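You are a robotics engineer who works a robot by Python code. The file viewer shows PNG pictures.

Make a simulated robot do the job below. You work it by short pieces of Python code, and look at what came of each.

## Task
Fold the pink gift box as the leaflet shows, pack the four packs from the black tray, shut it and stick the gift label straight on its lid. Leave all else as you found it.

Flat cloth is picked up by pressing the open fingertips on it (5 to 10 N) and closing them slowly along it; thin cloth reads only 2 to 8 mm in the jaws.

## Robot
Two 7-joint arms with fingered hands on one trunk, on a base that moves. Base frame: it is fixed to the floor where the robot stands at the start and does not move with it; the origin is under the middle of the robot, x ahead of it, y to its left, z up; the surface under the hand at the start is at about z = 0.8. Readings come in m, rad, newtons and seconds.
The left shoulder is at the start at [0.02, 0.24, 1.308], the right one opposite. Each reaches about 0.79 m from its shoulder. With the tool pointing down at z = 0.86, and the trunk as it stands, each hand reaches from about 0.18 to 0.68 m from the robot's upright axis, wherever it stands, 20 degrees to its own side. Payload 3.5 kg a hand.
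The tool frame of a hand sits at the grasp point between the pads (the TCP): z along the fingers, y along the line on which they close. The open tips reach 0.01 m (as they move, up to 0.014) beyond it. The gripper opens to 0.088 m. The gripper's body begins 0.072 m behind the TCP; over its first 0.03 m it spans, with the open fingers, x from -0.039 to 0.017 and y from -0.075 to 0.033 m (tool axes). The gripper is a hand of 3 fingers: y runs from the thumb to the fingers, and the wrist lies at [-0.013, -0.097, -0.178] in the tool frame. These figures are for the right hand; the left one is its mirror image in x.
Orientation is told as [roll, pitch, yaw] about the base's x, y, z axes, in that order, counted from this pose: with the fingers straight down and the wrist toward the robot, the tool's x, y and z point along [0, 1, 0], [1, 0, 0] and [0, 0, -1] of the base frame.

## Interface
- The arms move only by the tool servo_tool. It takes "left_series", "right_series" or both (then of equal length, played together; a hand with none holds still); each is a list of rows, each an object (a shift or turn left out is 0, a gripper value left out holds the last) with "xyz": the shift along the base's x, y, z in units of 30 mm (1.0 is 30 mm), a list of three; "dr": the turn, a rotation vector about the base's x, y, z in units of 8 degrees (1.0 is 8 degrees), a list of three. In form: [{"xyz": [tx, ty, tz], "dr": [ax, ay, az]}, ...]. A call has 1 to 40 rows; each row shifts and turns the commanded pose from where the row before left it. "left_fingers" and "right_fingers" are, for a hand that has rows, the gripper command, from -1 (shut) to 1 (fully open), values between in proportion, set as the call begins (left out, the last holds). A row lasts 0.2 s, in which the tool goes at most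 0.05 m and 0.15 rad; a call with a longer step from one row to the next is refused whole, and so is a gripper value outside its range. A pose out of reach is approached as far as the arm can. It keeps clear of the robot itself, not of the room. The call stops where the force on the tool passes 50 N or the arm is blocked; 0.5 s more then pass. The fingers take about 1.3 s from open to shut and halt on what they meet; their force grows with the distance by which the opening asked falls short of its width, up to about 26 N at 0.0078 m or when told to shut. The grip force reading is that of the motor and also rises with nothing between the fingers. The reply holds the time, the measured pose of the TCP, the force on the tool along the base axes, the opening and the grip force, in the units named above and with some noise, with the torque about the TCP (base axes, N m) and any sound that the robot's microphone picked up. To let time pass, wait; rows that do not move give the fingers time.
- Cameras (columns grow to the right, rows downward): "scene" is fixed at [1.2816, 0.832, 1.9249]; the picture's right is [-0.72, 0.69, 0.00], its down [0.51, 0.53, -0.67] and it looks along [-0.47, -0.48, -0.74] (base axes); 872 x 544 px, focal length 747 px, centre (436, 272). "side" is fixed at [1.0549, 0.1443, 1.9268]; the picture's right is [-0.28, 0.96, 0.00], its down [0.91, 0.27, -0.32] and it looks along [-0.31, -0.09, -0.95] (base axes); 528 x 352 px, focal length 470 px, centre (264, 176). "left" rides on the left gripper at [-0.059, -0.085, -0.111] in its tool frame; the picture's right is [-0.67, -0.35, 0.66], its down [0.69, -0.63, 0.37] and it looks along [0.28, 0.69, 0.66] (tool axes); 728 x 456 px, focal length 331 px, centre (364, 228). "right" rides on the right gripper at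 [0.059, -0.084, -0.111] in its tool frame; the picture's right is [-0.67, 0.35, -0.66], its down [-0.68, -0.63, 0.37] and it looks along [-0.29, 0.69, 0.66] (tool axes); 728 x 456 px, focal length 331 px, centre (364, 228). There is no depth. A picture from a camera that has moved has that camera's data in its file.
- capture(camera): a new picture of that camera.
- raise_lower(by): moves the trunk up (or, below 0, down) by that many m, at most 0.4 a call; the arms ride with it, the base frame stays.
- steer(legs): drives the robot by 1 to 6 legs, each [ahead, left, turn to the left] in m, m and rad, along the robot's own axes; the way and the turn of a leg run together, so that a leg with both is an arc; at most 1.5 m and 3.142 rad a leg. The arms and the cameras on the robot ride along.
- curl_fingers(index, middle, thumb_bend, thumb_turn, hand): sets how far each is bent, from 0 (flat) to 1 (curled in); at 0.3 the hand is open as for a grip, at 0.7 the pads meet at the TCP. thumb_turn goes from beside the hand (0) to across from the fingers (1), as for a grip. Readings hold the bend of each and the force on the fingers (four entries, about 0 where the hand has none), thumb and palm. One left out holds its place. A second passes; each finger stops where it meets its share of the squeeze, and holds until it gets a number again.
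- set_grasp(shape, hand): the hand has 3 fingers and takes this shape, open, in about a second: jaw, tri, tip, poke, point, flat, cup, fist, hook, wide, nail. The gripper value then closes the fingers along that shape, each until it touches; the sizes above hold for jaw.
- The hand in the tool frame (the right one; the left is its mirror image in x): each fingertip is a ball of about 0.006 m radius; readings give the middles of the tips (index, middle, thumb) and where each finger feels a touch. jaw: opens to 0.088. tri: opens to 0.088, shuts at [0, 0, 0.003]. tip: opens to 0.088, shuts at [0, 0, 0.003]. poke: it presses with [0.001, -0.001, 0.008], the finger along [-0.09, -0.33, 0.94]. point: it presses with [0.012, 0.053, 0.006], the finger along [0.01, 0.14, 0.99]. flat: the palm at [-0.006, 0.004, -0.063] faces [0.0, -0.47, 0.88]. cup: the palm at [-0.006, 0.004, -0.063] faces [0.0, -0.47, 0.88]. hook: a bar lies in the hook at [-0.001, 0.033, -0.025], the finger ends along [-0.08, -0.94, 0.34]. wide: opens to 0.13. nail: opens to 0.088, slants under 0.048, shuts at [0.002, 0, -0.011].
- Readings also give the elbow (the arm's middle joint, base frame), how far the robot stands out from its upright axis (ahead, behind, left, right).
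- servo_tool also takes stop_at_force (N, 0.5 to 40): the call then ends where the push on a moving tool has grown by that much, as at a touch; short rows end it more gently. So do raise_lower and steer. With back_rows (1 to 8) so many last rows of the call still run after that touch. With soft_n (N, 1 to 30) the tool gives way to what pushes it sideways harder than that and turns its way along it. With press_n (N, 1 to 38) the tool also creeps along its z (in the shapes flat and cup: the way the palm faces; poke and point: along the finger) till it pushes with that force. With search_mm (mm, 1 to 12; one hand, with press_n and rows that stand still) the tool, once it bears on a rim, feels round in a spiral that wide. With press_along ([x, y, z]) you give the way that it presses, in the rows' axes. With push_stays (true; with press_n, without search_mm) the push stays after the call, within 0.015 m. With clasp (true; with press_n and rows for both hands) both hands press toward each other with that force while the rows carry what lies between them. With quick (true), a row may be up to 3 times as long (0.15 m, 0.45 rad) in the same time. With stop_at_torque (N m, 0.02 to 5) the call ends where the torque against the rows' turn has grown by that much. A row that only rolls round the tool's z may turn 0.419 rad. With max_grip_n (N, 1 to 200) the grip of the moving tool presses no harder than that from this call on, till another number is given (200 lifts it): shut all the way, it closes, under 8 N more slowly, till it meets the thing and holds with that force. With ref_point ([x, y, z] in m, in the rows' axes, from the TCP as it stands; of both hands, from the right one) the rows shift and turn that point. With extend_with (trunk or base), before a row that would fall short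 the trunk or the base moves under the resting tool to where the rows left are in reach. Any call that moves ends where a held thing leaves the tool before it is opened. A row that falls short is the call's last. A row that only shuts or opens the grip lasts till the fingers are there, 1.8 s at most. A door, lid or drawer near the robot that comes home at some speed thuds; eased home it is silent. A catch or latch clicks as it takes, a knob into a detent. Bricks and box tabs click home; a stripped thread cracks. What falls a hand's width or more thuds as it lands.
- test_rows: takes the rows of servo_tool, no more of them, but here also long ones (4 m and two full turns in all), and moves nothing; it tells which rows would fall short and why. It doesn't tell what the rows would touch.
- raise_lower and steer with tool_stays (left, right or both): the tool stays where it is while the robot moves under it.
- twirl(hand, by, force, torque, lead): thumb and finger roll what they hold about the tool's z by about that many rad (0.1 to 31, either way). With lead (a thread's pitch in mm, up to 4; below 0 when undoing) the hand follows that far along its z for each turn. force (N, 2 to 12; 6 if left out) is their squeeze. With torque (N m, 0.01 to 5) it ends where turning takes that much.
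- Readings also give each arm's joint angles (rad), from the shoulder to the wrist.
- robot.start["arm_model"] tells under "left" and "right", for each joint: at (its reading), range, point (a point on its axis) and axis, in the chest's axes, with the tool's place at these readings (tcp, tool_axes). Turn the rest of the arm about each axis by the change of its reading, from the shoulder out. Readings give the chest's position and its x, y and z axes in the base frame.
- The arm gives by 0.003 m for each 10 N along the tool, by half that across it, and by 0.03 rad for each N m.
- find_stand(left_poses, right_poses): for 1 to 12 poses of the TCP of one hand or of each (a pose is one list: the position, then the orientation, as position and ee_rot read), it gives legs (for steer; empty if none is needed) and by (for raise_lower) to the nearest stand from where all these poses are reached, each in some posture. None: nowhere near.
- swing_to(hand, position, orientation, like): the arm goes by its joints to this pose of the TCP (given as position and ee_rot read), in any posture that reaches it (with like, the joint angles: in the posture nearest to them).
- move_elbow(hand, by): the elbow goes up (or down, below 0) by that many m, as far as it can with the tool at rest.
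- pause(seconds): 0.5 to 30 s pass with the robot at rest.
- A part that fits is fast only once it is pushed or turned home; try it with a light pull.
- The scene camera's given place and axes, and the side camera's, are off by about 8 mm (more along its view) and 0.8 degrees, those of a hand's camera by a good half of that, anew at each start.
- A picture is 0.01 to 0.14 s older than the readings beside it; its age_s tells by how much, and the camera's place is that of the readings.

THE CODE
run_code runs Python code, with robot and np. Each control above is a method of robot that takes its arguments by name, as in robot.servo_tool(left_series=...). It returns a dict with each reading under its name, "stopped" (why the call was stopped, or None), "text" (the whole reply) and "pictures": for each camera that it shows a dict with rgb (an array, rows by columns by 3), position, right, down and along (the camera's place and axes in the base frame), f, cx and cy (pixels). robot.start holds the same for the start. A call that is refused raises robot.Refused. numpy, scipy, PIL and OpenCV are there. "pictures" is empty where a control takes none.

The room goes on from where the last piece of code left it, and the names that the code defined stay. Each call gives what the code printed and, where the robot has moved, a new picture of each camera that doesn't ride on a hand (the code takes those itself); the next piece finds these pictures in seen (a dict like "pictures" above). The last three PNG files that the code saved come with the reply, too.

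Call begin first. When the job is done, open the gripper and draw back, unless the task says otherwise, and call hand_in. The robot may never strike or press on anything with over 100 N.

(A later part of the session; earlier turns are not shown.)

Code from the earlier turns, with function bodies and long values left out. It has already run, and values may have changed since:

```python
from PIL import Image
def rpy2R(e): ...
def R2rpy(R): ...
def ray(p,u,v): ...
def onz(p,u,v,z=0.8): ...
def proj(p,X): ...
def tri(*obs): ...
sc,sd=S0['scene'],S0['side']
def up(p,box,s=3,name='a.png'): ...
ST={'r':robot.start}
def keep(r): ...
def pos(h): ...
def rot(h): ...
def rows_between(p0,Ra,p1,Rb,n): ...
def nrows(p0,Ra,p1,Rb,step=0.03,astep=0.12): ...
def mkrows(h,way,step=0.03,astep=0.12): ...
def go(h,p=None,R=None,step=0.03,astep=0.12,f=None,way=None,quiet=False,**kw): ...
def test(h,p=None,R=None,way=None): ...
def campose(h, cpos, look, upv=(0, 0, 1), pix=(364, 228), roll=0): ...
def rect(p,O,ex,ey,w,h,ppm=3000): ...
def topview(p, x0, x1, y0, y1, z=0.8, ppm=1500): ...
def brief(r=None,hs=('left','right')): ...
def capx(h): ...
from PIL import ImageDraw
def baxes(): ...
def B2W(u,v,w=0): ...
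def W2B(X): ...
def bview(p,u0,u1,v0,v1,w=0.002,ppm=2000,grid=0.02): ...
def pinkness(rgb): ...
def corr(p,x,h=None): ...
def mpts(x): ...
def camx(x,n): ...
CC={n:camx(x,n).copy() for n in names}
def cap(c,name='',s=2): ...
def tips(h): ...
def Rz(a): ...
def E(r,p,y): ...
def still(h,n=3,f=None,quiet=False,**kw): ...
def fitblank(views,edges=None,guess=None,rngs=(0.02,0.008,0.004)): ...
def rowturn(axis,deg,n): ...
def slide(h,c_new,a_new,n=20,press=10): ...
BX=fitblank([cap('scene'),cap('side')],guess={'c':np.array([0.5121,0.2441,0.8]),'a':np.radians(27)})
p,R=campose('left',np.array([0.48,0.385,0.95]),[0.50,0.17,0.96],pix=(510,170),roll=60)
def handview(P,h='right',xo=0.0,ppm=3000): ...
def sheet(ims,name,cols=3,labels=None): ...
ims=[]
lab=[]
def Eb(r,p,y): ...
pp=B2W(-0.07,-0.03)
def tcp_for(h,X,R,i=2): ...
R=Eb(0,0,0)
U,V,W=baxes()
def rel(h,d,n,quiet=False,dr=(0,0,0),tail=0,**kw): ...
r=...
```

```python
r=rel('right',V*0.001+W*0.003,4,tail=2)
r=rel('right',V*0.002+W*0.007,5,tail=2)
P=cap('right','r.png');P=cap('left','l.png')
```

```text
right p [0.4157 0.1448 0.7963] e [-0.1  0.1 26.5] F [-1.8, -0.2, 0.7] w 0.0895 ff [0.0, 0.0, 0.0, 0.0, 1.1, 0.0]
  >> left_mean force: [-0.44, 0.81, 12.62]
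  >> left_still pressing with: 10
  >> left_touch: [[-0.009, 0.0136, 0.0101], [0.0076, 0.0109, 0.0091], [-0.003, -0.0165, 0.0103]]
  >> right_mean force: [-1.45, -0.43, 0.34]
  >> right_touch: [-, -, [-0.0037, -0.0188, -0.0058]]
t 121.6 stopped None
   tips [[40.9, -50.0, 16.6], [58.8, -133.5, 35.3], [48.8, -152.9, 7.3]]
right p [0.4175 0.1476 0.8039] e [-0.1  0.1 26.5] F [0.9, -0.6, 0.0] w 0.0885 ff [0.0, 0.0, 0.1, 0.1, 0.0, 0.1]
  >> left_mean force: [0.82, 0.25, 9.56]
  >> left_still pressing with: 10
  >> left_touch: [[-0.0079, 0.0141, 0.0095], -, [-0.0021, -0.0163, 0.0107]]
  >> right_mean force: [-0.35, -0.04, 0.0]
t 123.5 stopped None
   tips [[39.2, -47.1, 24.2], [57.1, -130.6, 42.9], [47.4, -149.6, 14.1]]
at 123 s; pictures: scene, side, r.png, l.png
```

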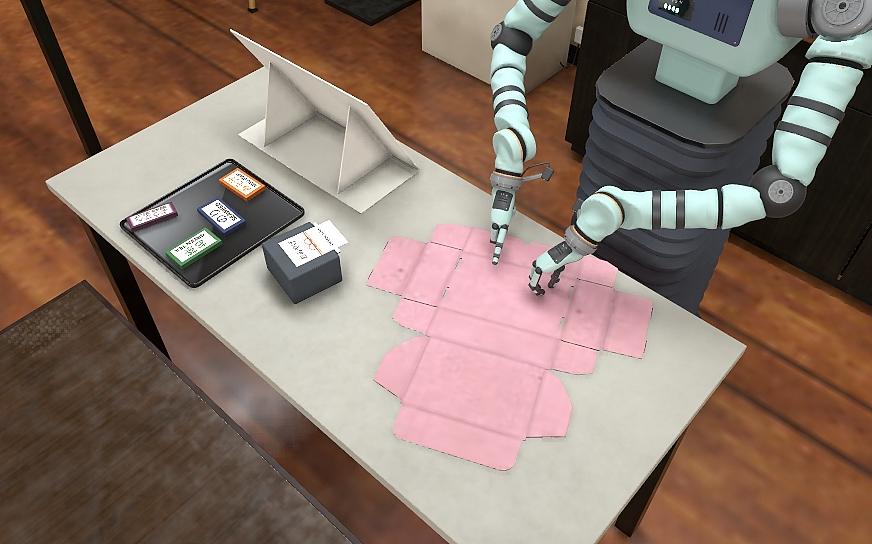

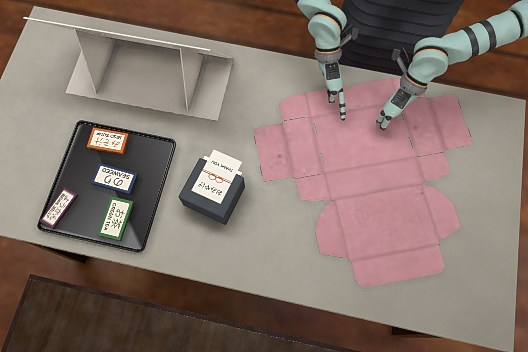

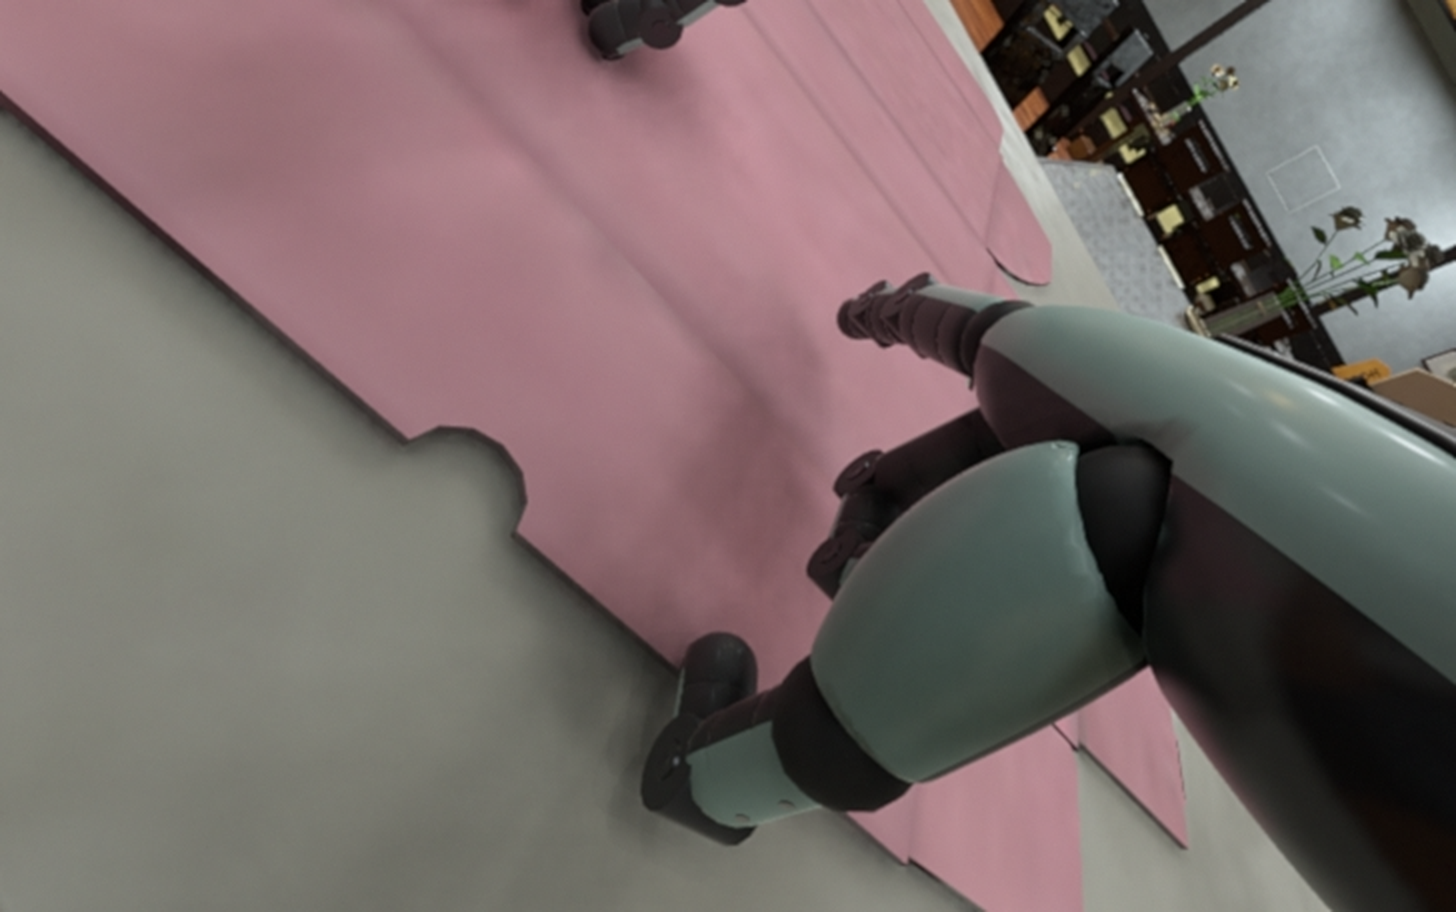

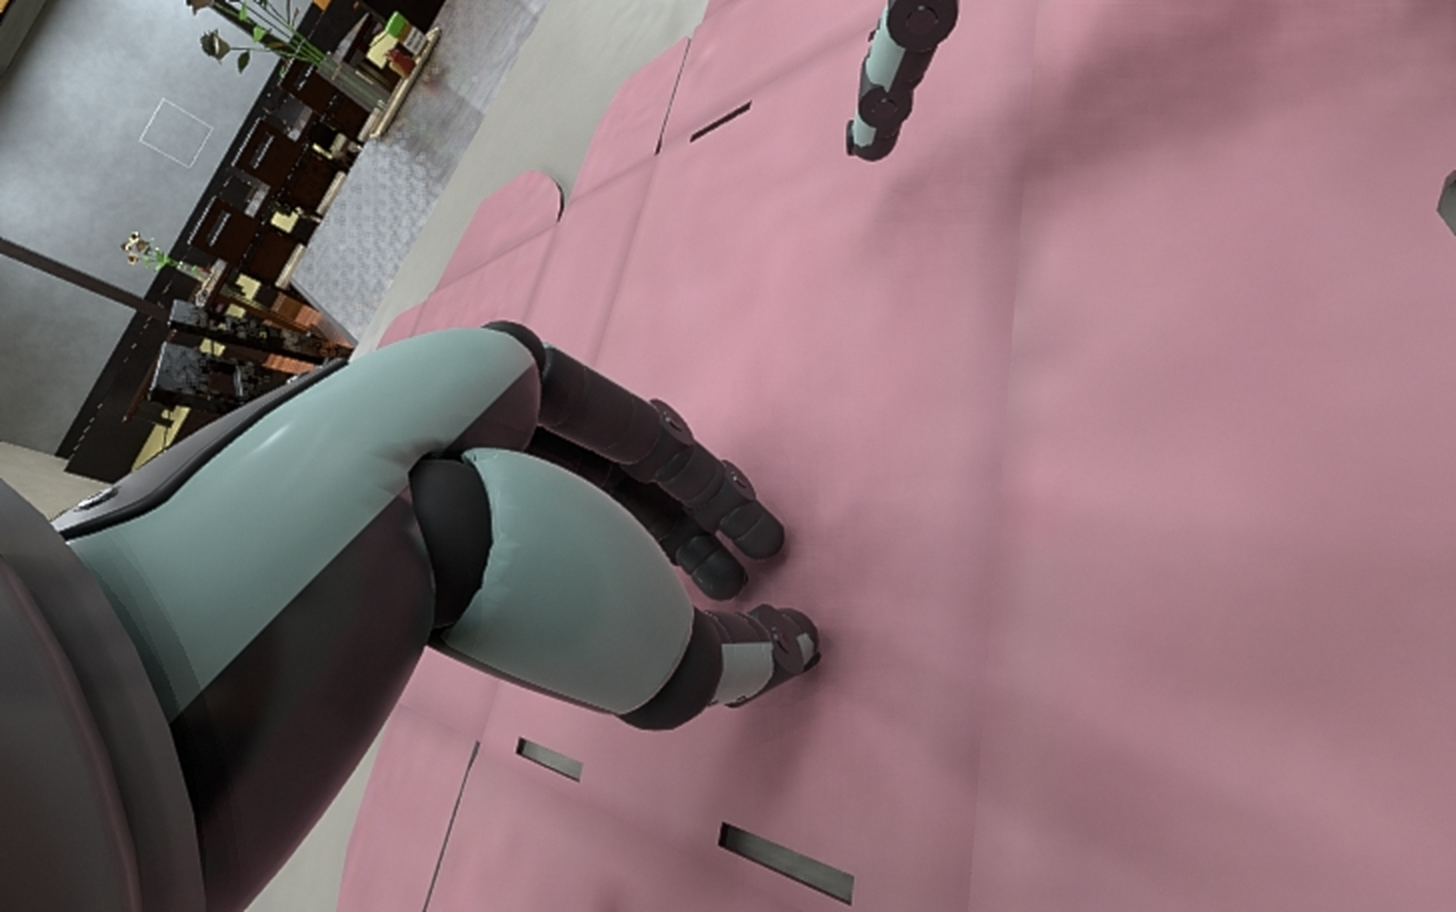

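```python
def go2(pl,Rl,pr,Rr,step=0.03,astep=0.12,quiet=False,tail=0,**kw):
    pl=pos('left') if pl is None else np.array(pl,float);pr=pos('right') if pr is None else np.array(pr,float)
    Rl=rot('left') if Rl is None else Rl;Rr=rot('right') if Rr is None else Rr
    n=max(nrows(pos('left'),rot('left'),pl,Rl,step,astep),nrows(pos('right'),rot('right'),pr,Rr,step,astep))
    a=rows_between(pos('left'),rot('left'),pl,Rl,n)+[{}]*tail;b=rows_between(pos('right'),rot('right'),pr,Rr,n)+[{}]*tail
    while a:
        r=keep(robot.servo_tool(left_series=a[:40],right_series=b[:40],**kw));a=a[40:];b=b[40:]
        if r['stopped']:break
    if not quiet: brief(r)
    return r
def shape(h,s,wait=1.0):
    keep(robot.set_grasp(shape=s,hand=h))
    if wait: keep(robot.pause(seconds=wait))
go2(pos('left')+[0,0,0.05],None,pos('right')+[0,0,0.06],None,quiet=True)
go2(pos('left')+[0,0.05,0.02],None,pos('right')+[0,-0.02,0.02],None,quiet=True)
keep(robot.set_grasp(shape='flat',hand='left'));shape('right','flat')
BX=fitblank([cap('scene'),cap('side')])
Rl=E(0,0,0);Rr=E(0,0,20)
go2(tcp_for('left',B2W(-0.105,0.04,0.03),Rl,1),Rl,tcp_for('right',B2W(0.10,0.04,0.03),Rr,1),Rr)
for h in ('left','right'):
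    go(h,pos(h)-[0,0,0.028],step=0.003,stop_at_force=2)
    print(W2B(tips(h)))
```

```text
fit [0.5103 0.248 ] 26.837869346283124 235 0.1555935480166787
left p [0.4133 0.353  0.8132] e [-0.1  0.1 -0.1] F [0.4, -0.4, 0.1] w 0.0 ff [0.0, 0.0, 0.1, 0.0, 0.0, 0.1]
right p [0.5052 0.1528 0.8168] e [ 0.   0.2 20.2] F [0.9, -0.2, -0.5] w 0.0808 ff [0.0, 0.0, 0.0, 0.0, 0.0, 0.1]
t 129.7 stopped None
left p [0.413  0.3531 0.7916] e [-0.1 -0.1 -0.2] F [0.1, 0.0, 1.1] w 0.0 ff [0.0, 0.9, 0.0, 0.0, 0.1, 0.0]
  >> left_touch: [-, [0.0089, 0.0905, -0.0122], -]
  >> stopped in row 10 (left hand): the force on the tool changed by as much as was asked; the commanded pose now lies on the row's line, as far along as the tool got
t 132.3 stopped stopped in row 10 (left hand): the force on the tool changed by as much as was asked; the commanded pose now lies on the row's line, as far along as the tool got
[[-0.0922  0.0284  0.0125]
 [-0.1043  0.0455  0.0084]
 [-0.0856 -0.0127  0.0318]]
right p [0.5049 0.1543 0.7885] e [ 0.  -0.1 20.1] F [0.3, 1.0, 1.1] w 0.0808 ff [0.1, 0.9, 0.1, 0.0, 0.1, 0.0]
  >> left_touch: [-, [0.0093, 0.0895, -0.0121], -]
  >> right_touch: [-, [-0.0091, 0.0904, -0.0123], -]
  >> stopped in row 10 (right hand): the force on the tool changed by as much as was asked; the commanded pose now lies on the row's line, as far along as the tool got
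t 135.2 stopped stopped in row 10 (right hand): the force on the tool changed by as much as was asked; the commanded pose now lies on the row's line, as far along as the tool got
[[0.0815 0.0334 0.0091]
 [0.1006 0.042  0.0064]
 [0.0525 0.0036 0.0286]]
at 135 s; pictures: scene, side
```

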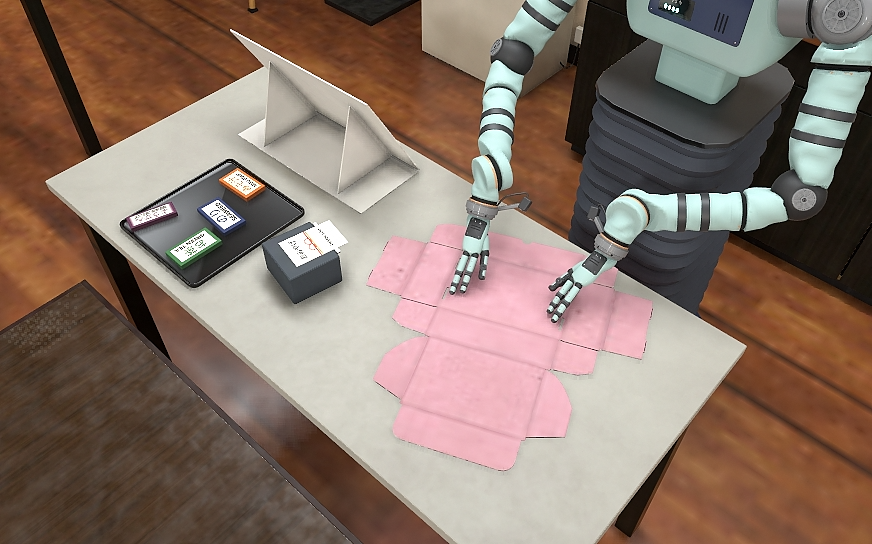

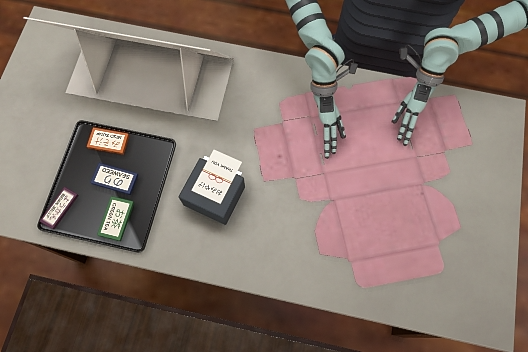

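```python
def slide2(c_new,a_new,n=20,press=4,i=1,turn=0.0):
    c0=BX['c'].copy();a0=BX['a'];ser={}
    for h in ('left','right'):
        t0=tips(h)[i];rows=[];prev=t0
        for k in range(1,n+1):
            s=k/n;c=c0+s*(np.array([c_new[0],c_new[1],0.8])-c0)
            t=c+Rz(s*(a_new-a0))@(t0-c0);rows.append({'xyz':list((t-prev)/0.03)});prev=t
        ser[h+'_series']=[{}]*3+rows
    r=keep(robot.servo_tool(**ser,press_n=press,press_along=[0,0,-1]));brief(r)
    return {'c':np.array([c_new[0],c_new[1],0.8]),'a':a_new}
g=slide2([0.49,0.28],np.radians(12))
```

```text
left p [0.4235 0.3824 0.7889] e [ 0.  -0.7 -0.6] F [-0.8, -2.0, 4.7] w 0.0 ff [0.0, 4.9, 0.0, 0.1, 0.0, 0.1]
right p [0.4635 0.1662 0.7907] e [ 0.1 -0.7 20.1] F [1.0, -1.2, 5.5] w 0.0002 ff [0.1, 4.5, 0.1, 0.0, 0.1, 0.1]
  >> left_touch: [-, [0.0101, 0.0886, -0.0117], -]
  >> right_touch: [-, [-0.0086, 0.0897, -0.0117], -]
t 140.3 stopped None
at 140 s; pictures: scene, side
```

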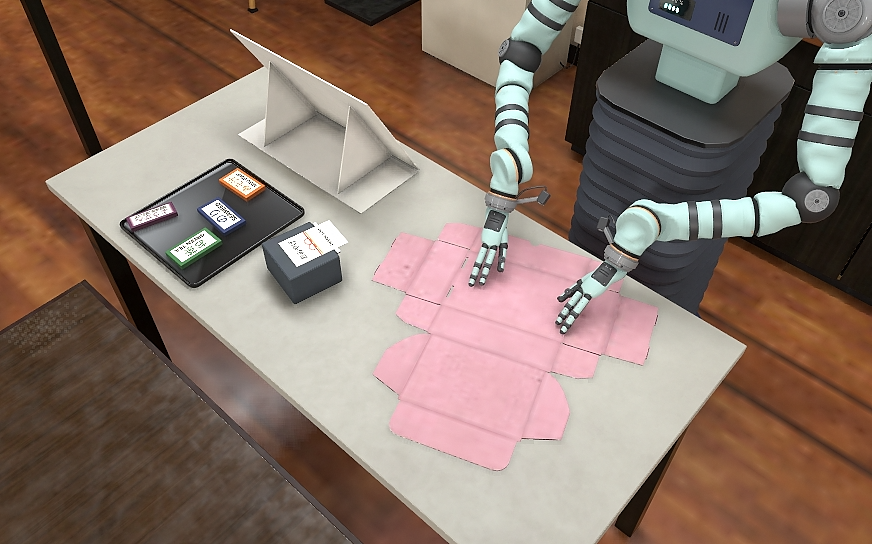

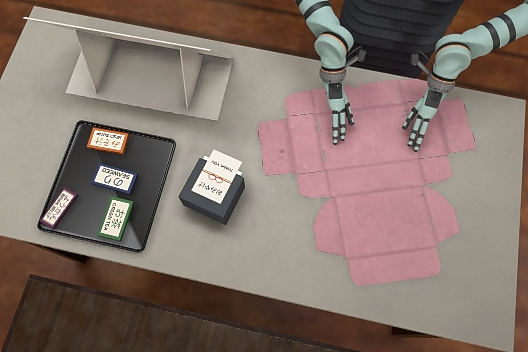

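```python
go2(pos('left')+[0,0,0.04],None,pos('right')+[0,0,0.04],None,quiet=True)
vs=[cap('scene'),cap('side')]
BX=fitblank(vs,guess={'c':np.array([0.503,0.26,0.8]),'a':np.radians(21.5)})
def wview(p,x0,x1,y0,y1,z=0.8,ppm=1500,grid=0.05):
    im=Image.fromarray(topview(p,x0,x1,y0,y1,z,ppm));d=ImageDraw.Draw(im,'RGBA')
    for y in np.arange(np.ceil(y0/grid)*grid,y1,grid):
        u=(y1-y)*ppm;d.line([(u,0),(u,im.height)],fill=(0,0,255,50));d.text((u+2,2),f'{y*1000:.0f}',fill=(255,255,0))
    for x in np.arange(np.ceil(x0/grid)*grid,x1,grid):
        v=(x1-x)*ppm;d.line([(0,v),(im.width,v)],fill=(0,0,255,50));d.text((2,v+2),f'{x*1000:.0f}',fill=(255,255,0))
    return im
wview(corr(sd,CC['side']),0.2,1.0,-0.2,0.75).save('a.png')
wview(corr(sc,CC['scene']),0.2,1.0,-0.2,0.75).save('b.png')
```

```text
fit [0.5056 0.2563] 23.6764735032519 257 0.14066154773956557
at 141 s; pictures: scene, side, a.png, b.png
```

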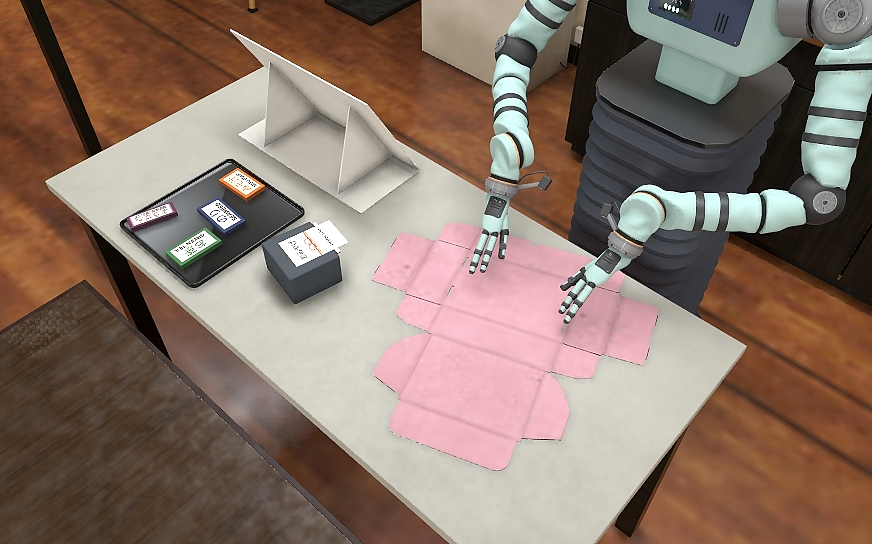

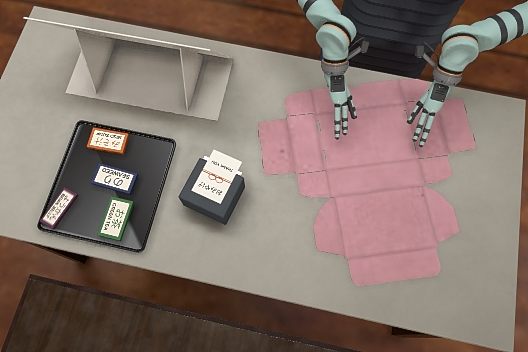

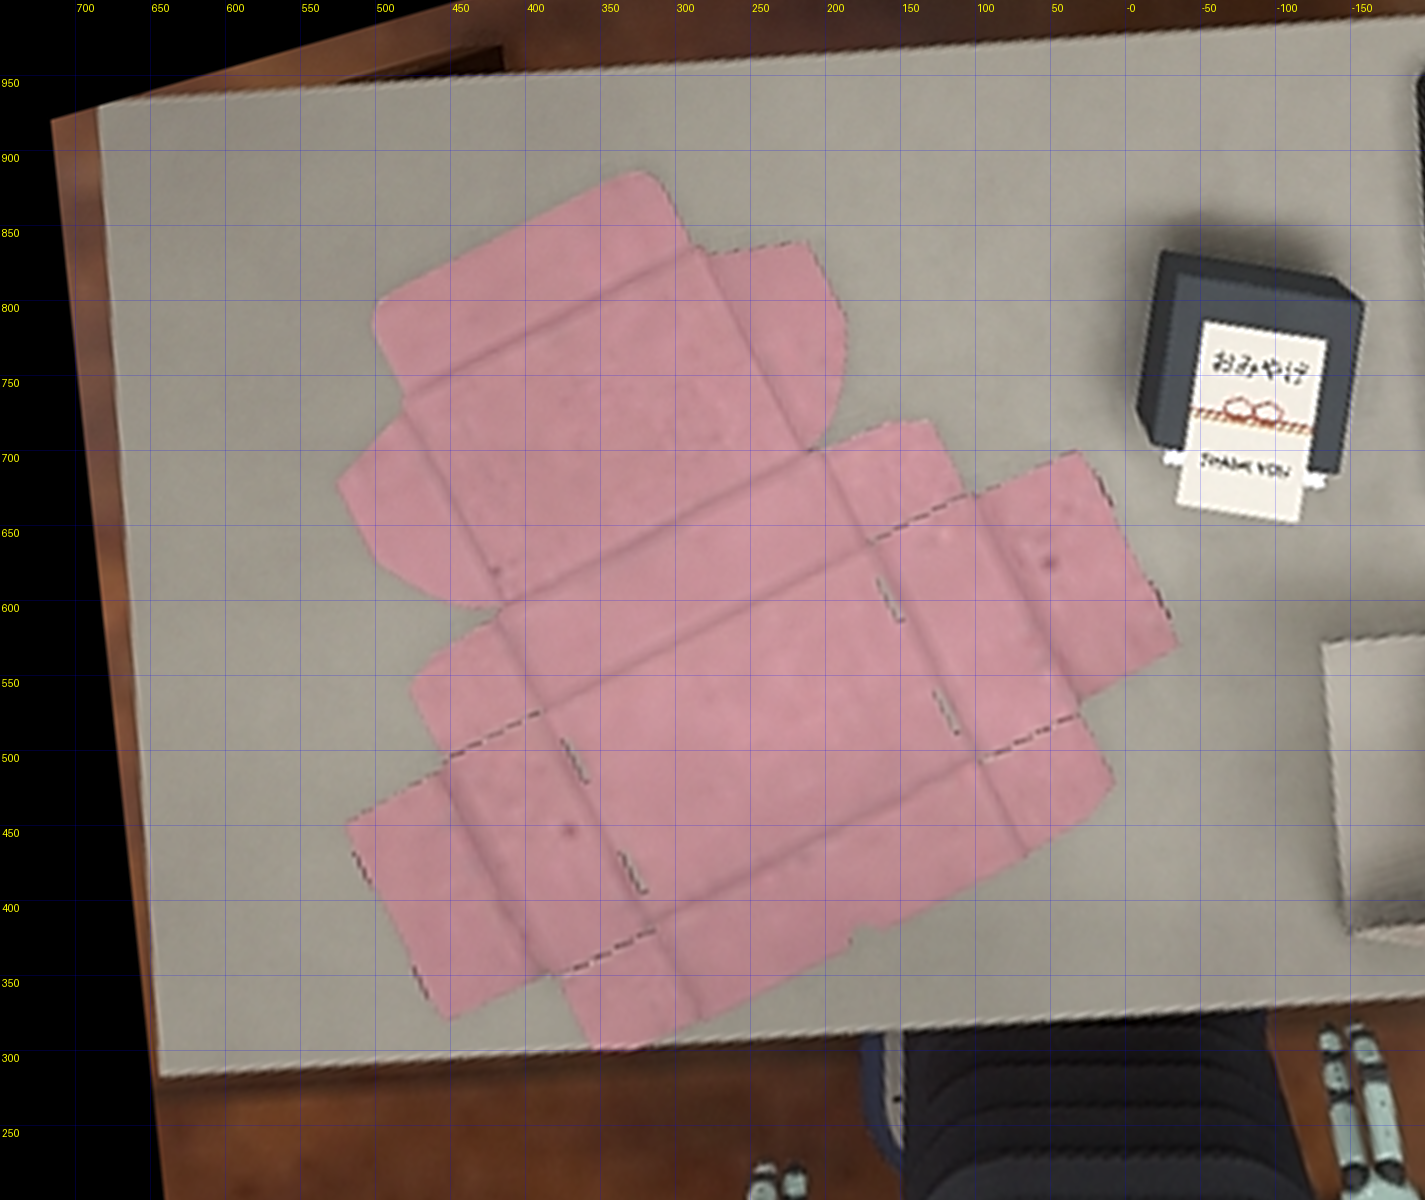

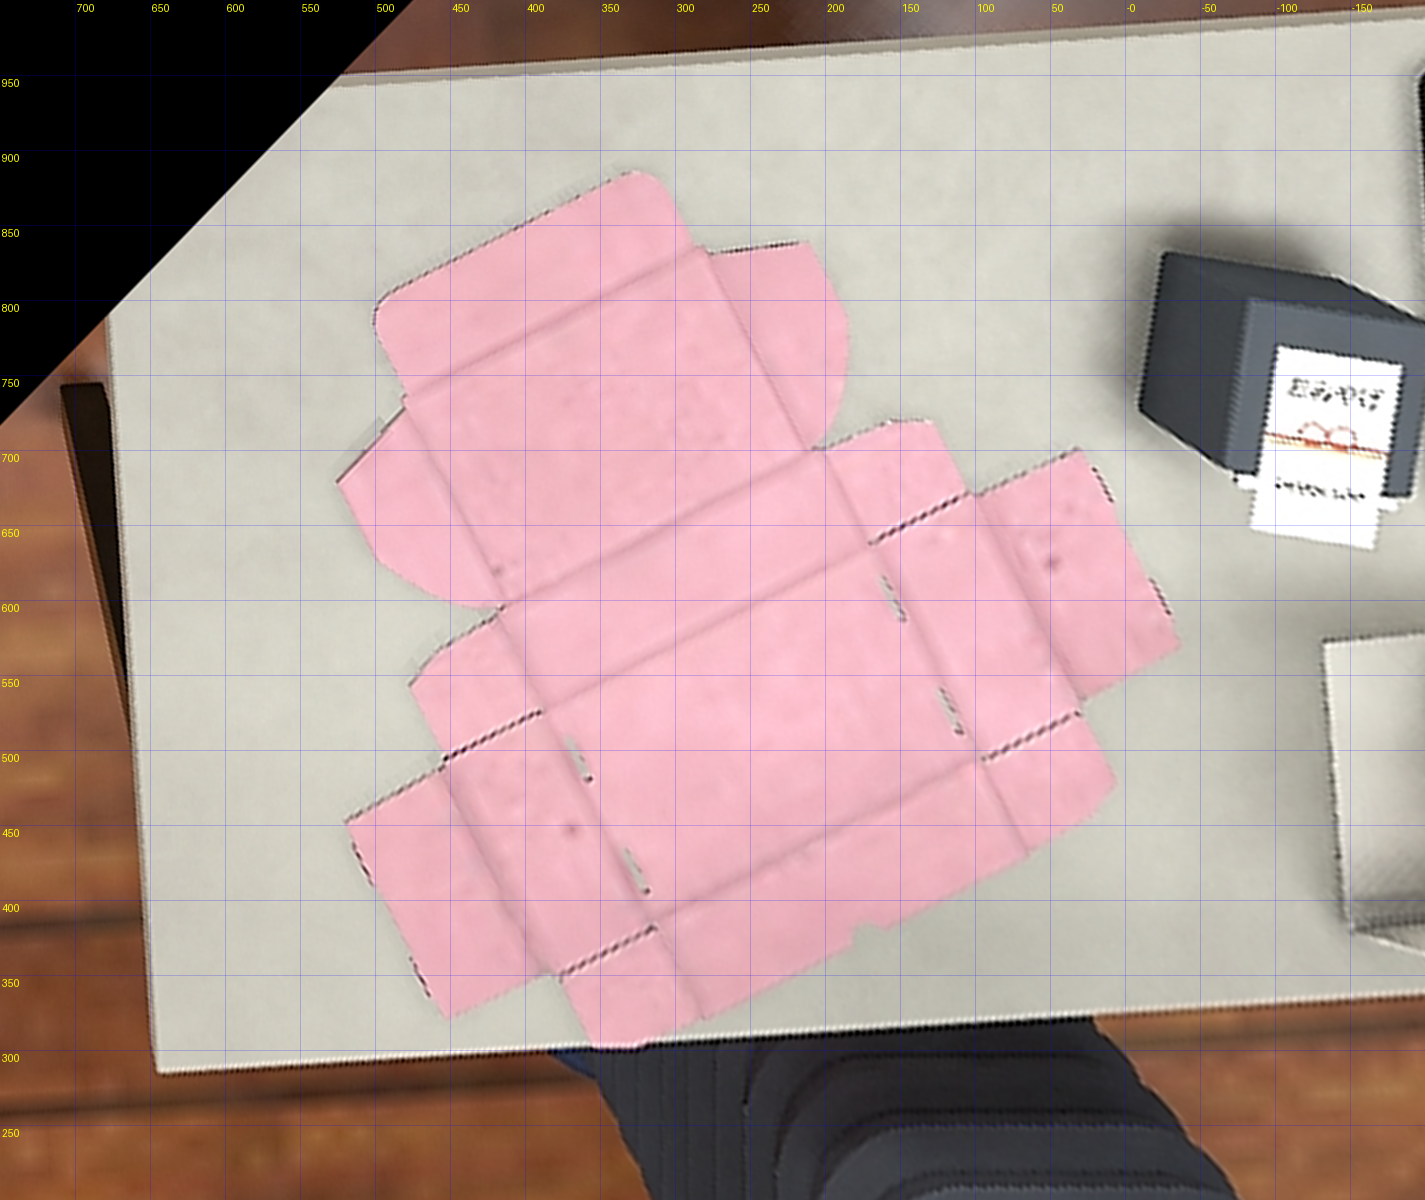

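```python
keep(robot.set_grasp(shape='point',hand='left'));shape('right','point')
Rl=E(0,0,0);Rr=E(0,0,10)
go2(tcp_for('left',B2W(-0.206,0.087,0.035),Rl,0),Rl,tcp_for('right',B2W(0.206,0.087,0.035),Rr,0),Rr)
go2(tcp_for('left',B2W(-0.206,0.087,0.02),Rl,0),Rl,tcp_for('right',B2W(0.206,0.087,0.02),Rr,0),Rr,tail=2,quiet=True)
for h in ('left','right'):
    go(h,pos(h)-[0,0,0.02],step=0.003,stop_at_force=1.5)
    print(W2B(tips(h)))
P=cap('right','r.png');P=cap('left','l.png')
```

```text
left p [0.4499 0.4921 0.8362] e [ 0.2 -0.2  0.3] F [0.7, -0.9, 0.2] w 0.0 ff [0.0, 0.0, 0.0, 0.0, 0.0, 0.1]
right p [0.6186 0.082  0.8325] e [ 0.2 -0.2 10.1] F [-0.3, 0.4, -0.3] w 0.0807 ff [0.1, 0.0, 0.1, 0.1, 0.0, 0.1]
t 146.0 stopped None
left p [0.4516 0.4925 0.8043] e [-0.2  0.  -0.2] F [0.0, 0.3, 0.4] w 0.0 ff [1.3, 0.1, 0.0, 0.1, 0.0, 0.1]
  >> left_touch: [[-0.0113, 0.0531, 0.0049], -, -]
  >> stopped in row 7 (left hand): the force on the tool changed by as much as was asked; the commanded pose now lies on the row's line, as far along as the tool got
t 148.7 stopped stopped in row 7 (left hand): the force on the tool changed by as much as was asked; the commanded pose now lies on the row's line, as far along as the tool got
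[[-0.2067  0.0898  0.0035]
 [-0.248   0.0425  0.0526]
 [-0.2143  0.0624  0.0262]]
right p [0.6198 0.0803 0.8044] e [-0.1  0.2 10.1] F [-0.9, -0.3, 0.5] w 0.0 ff [1.4, 0.0, 0.0, 0.0, 0.0, 0.0]
  >> left_touch: [[-0.0112, 0.0524, 0.0055], -, -]
  >> right_touch: [[0.0118, 0.0525, 0.0048], -, -]
  >> stopped in row 7 (right hand): the force on the tool changed by as much as was asked; the commanded pose now lies on the row's line, as far along as the tool got
t 150.5 stopped stopped in row 7 (right hand): the force on the tool changed by as much as was asked; the commanded pose now lies on the row's line, as far along as the tool got
[[0.207  0.0882 0.0038]
 [0.2139 0.0261 0.0526]
 [0.1986 0.0629 0.0272]]
at 151 s; pictures: scene, side, r.png, l.png
```

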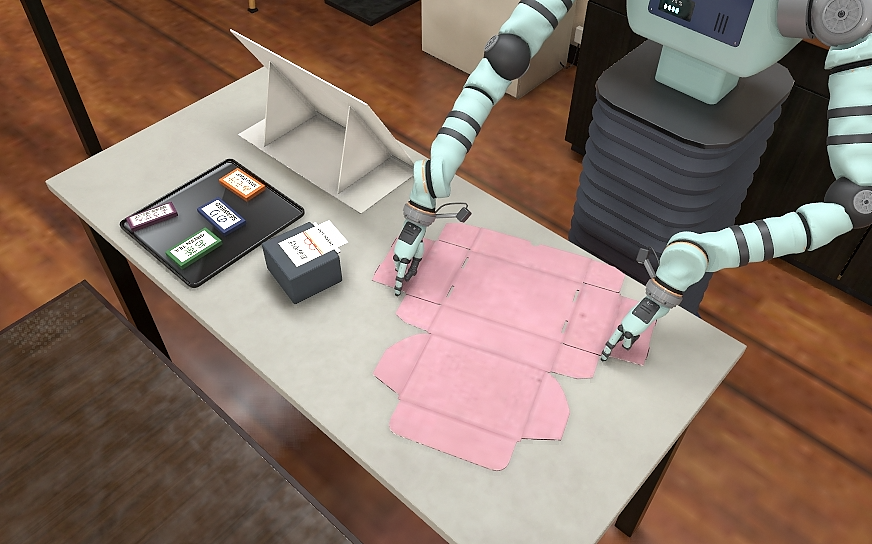

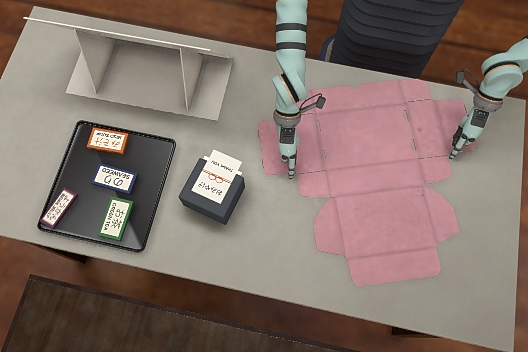

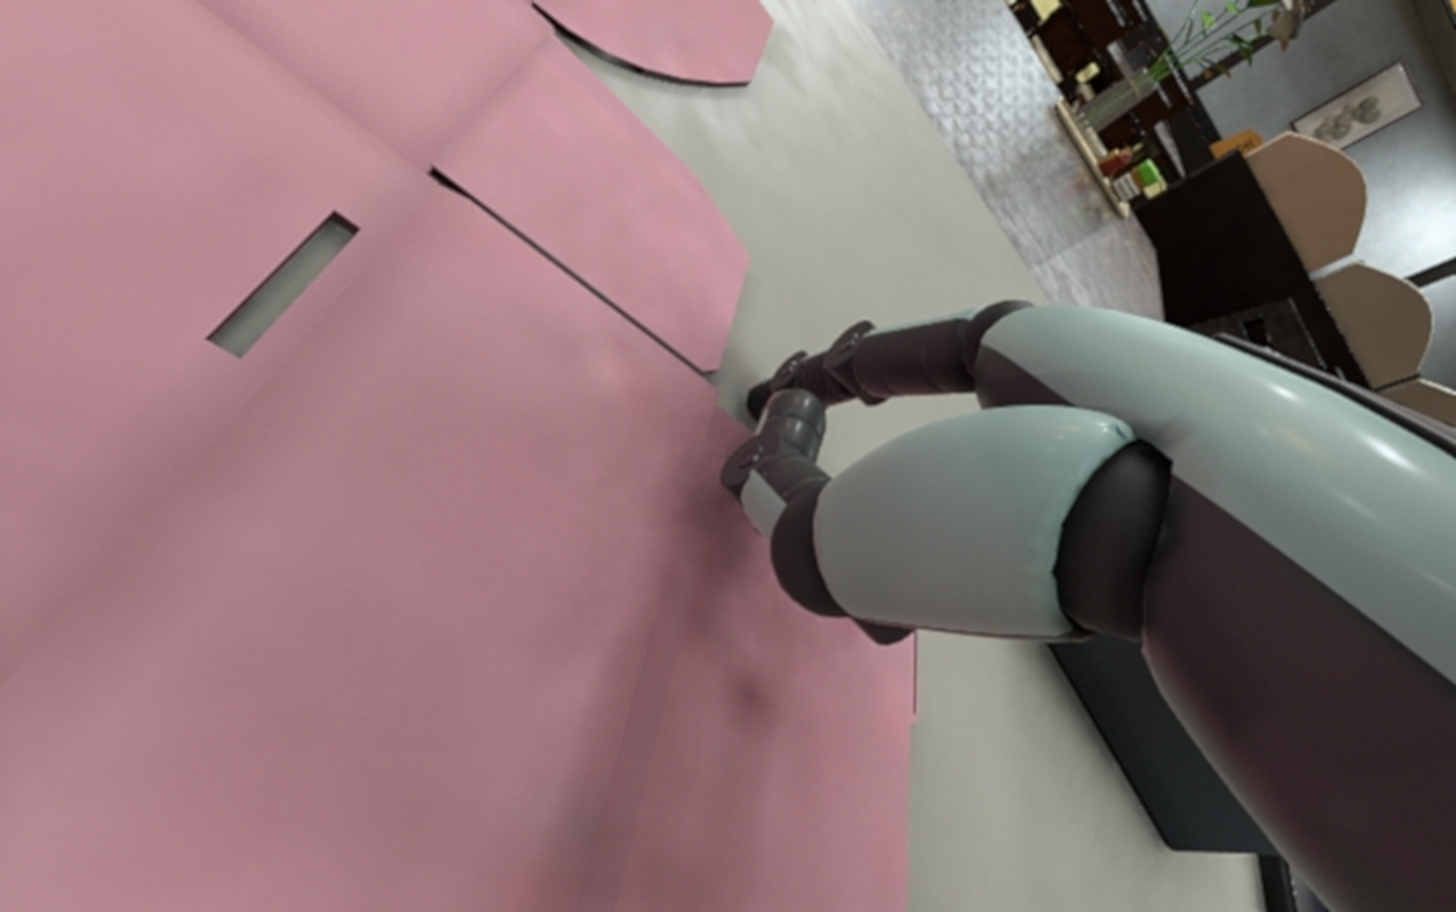

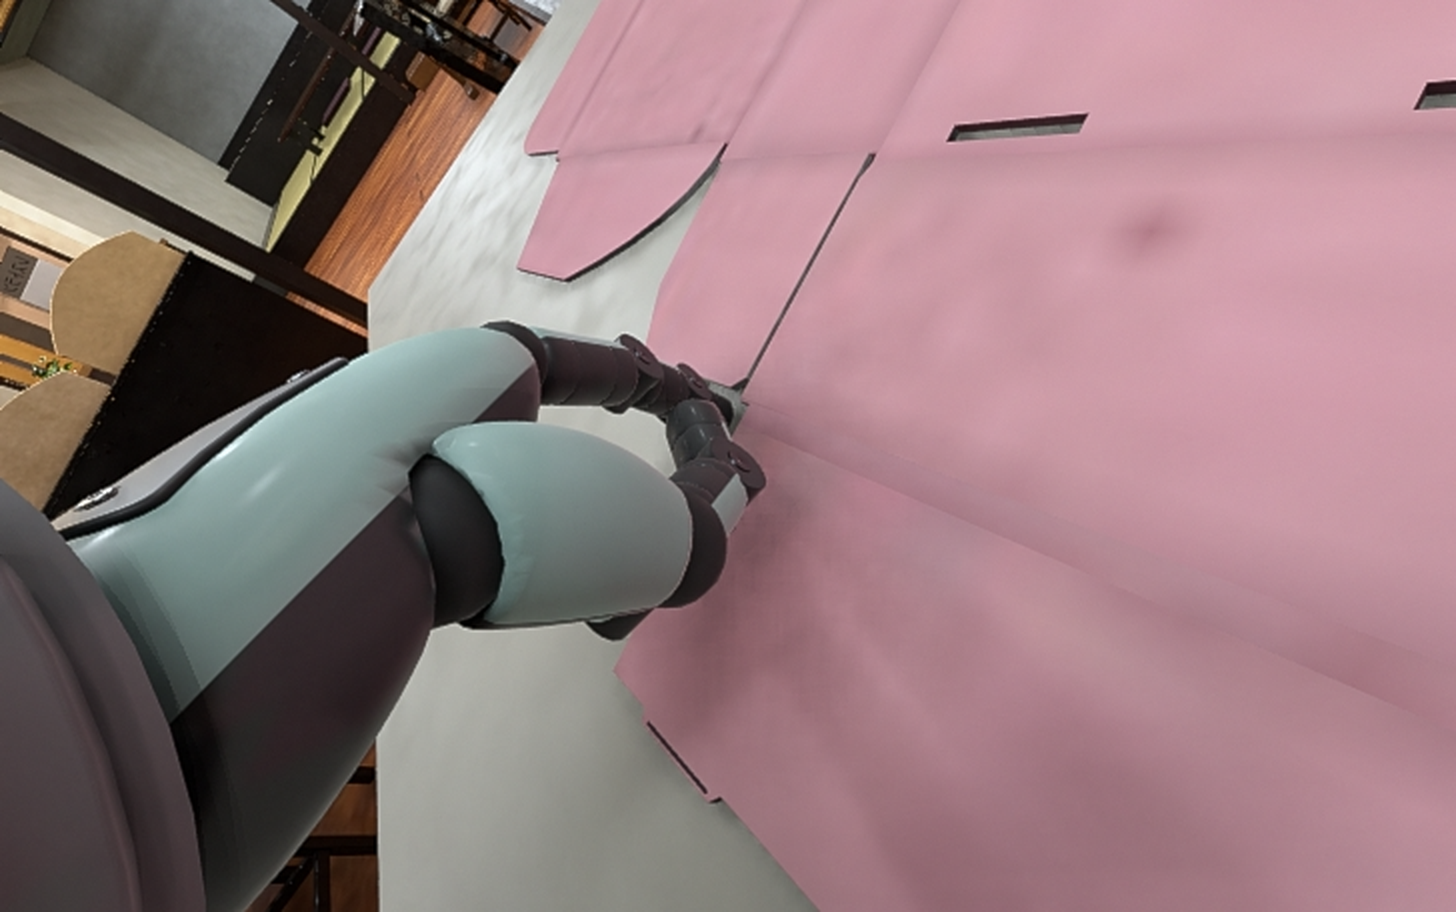

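```python
def drag2(uvL,uvR,c_new,a_new,n=30,press=1.5,i=0,n0=3):
    c0=BX['c'].copy();a0=BX['a'];ser={}
    for h,uv in (('left',uvL),('right',uvR)):
        prev=tips(h)[i];t0=B2W(*uv);t0[2]=prev[2]
        rows=[{'xyz':list((t0-prev)/0.03/n0)} for _ in range(n0)];prev=t0
        for k in range(1,n+1):
            s=k/n;s=s*s*(3-2*s)*0.5+0.5*s;c=c0+s*(np.array([c_new[0],c_new[1],0.8])-c0)
            t=c+Rz(s*(a_new-a0))@(t0-c0);rows.append({'xyz':list((t-prev)/0.03)});prev=t
        ser[h+'_series']=rows
    r=keep(robot.servo_tool(**ser,press_n=press,press_along=[0,0,-1]));brief(r)
    return {'c':np.array([c_new[0],c_new[1],0.8]),'a':a_new}
g=drag2((-0.2005,0.081),(0.2005,0.081),[0.43,0.29],np.radians(3.6),n=36)
BX=fitblank([cap('scene'),cap('side')],guess=g)
```

```text
left p [0.4454 0.5068 0.8054] e [-0.2  0.  -0.2] F [0.2, -0.4, 1.2] w 0.0 ff [1.2, 0.0, 0.0, 0.0, 0.0, 0.0]
right p [0.4716 0.0735 0.8045] e [-0.1  0.2 10.1] F [0.7, 0.0, 1.6] w 0.0807 ff [1.9, 0.0, 0.0, 0.0, 0.0, 0.0]
  >> left_touch: [[-0.0122, 0.0539, 0.0047], -, -]
  >> right_touch: [[0.0125, 0.0514, 0.0041], -, -]
t 158.8 stopped None
fit [0.4268 0.2854] 3.7777835024941266 204 0.17822270697215106
at 159 s; pictures: scene, side
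```

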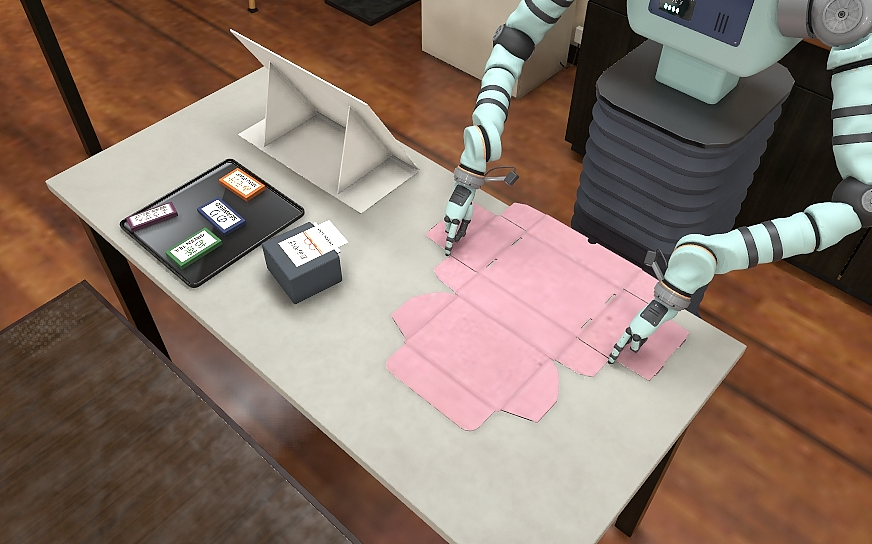

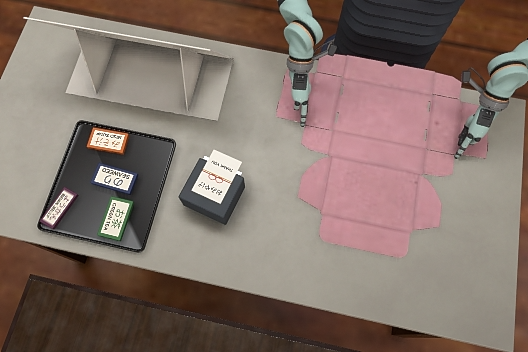

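```python
go2(pos('left')+[0,0,0.07],None,pos('right')+[0,0,0.07],None,quiet=True)
r=keep(robot.steer(legs=[[-0.10,0.03,0]]));print(r['robot x, y, heading'])
keep(robot.set_grasp(shape='jaw',hand='left'));keep(robot.set_grasp(shape='nail',hand='right'))
still('right',6,f=-0.3,quiet=True)
keep(robot.curl_fingers(index=0.0,middle=0.0,hand='right'));r=keep(robot.pause(seconds=1.5));print(r['right_fingertips'])
def pin(h,uv,R,n=10,high=0.04):
    go(h,B2W(*uv,high),R,quiet=True)
    go(h,B2W(*uv,0.022),R,quiet=True)
    go(h,pos(h)-[0,0,0.03],step=0.003,stop_at_force=2,quiet=True)
    return still(h,4,press_n=n,push_stays=True,press_along=[0,0,-1])
go('left',B2W(-0.05,0.03,0.08),Eb(0,-2,-70),f=1)
pin('left',(-0.045,0.03),Eb(0,-2,-70))
Rr=Eb(0,-20,0)
way=[(tcp_for('right',B2W(0.06,-0.19,0.04),Rr),Rr),(tcp_for('right',B2W(0.06,-0.175,-0.012),Rr),Rr)]
test('right',way=way)
```

```text
[-0.1004, 0.2903, 0.054]
[[0.0085, 0.0809, -0.0203], [-0.0088, 0.0681, -0.0059], [0.0005, -0.0222, -0.011]]
left p [0.4536 0.3368 0.8799] e [ -0.2  -2.2 -66.1] F [-0.6, 0.5, 0.6] w 0.0829 ff [0.0, 0.0, 0.0, 0.1, 0.0, 0.1]
t 172.3 stopped None
left p [0.4477 0.3317 0.8358] e [  0.1  -2.1 -66.3] F [1.2, -0.5, 0.2] w 0.0829 ff [0.0, 0.0, 0.0, 0.0, 0.0, 0.0]
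  >> left_still pressing with: 10
  >> left hand out of reach, approached as far as the arm can: row 1 (row 1: the arm is stretched; short by 0.0 m and 0.0 rad)
t 176.8 stopped None
every row is in reach
right fingertips at the last pose, as now bent (base frame): [[0.35, 0.229, 0.833], [0.36, 0.212, 0.832], [0.257, 0.215, 0.789]]
at 177 s; pictures: scene, side
```

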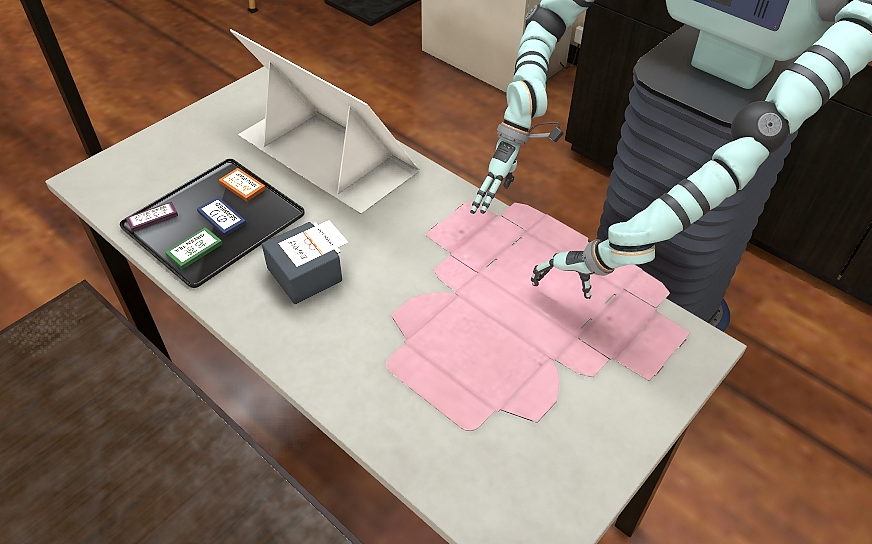

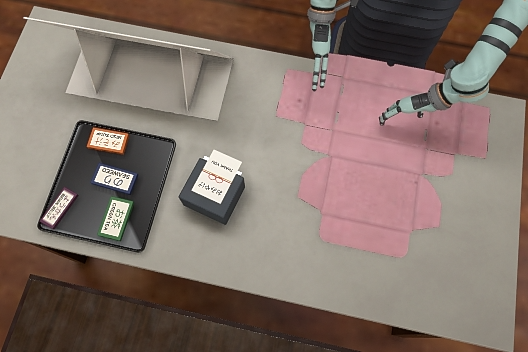

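```python
go2(pos('left')+[-0.03,0,0.08],None,pos('right')+[0,0,0.04],None,quiet=True)
r=keep(robot.raise_lower(by=-0.13,tool_stays='both'));brief(r);print(r['chest position'],r['chest axes'],r['left_elbow'],r['right_elbow'],r['stands out'])
pin('left',(-0.045,0.03),Eb(0,-2,-70))
way=[(tcp_for('right',B2W(0.06,-0.19,0.04),Rr),Rr),(tcp_for('right',B2W(0.06,-0.175,-0.012),Rr),Rr)]
test('right',way=way)
```

```text
left p [0.4162 0.3347 0.92  ] e [  0.3  -1.9 -66.2] F [0.2, 0.4, -0.8] w 0.0829 ff [0.0, 0.0, 0.1, 0.0, 0.0, 0.1]
right p [0.3683 0.0949 0.9139] e [-0.1  0.3  9.9] F [0.4, 0.3, -0.1] w 0.0886 ff [0.0, 0.0, 0.0, 0.0, 0.1, 0.0]
t 180.6 stopped None
[-0.0929, 0.2879, 1.1754] [[0.9921, 0.0521, -0.1138], [-0.0524, 0.9986, 0.0004], [0.1137, 0.0056, 0.9935]] [0.2094, 0.6641, 1.1041] [0.098, -0.1144, 0.9579] [0.558, 0.239, 0.424, 0.485]
left p [0.4552 0.3318 0.8094] e [  0.2  -2.1 -66.7] F [0.0, -0.3, 9.2] w 0.0872 ff [0.0, 4.0, 0.1, 0.0, 6.3, 0.0]
  >> left_mean force: [0.39, 0.03, 7.85]
  >> left_still pressing with: 10
  >> left_touch: [-, [0.0085, 0.0513, 0.009], [-0.0002, -0.0511, 0.0051]]
  >> right_mean force: [-0.2, -0.08, -0.01]
t 185.0 stopped None
every row is in reach
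right fingertips at the last pose, as now bent (base frame): [[0.351, 0.229, 0.833], [0.361, 0.211, 0.832], [0.258, 0.214, 0.789]]
at 185 s; pictures: scene, side
```

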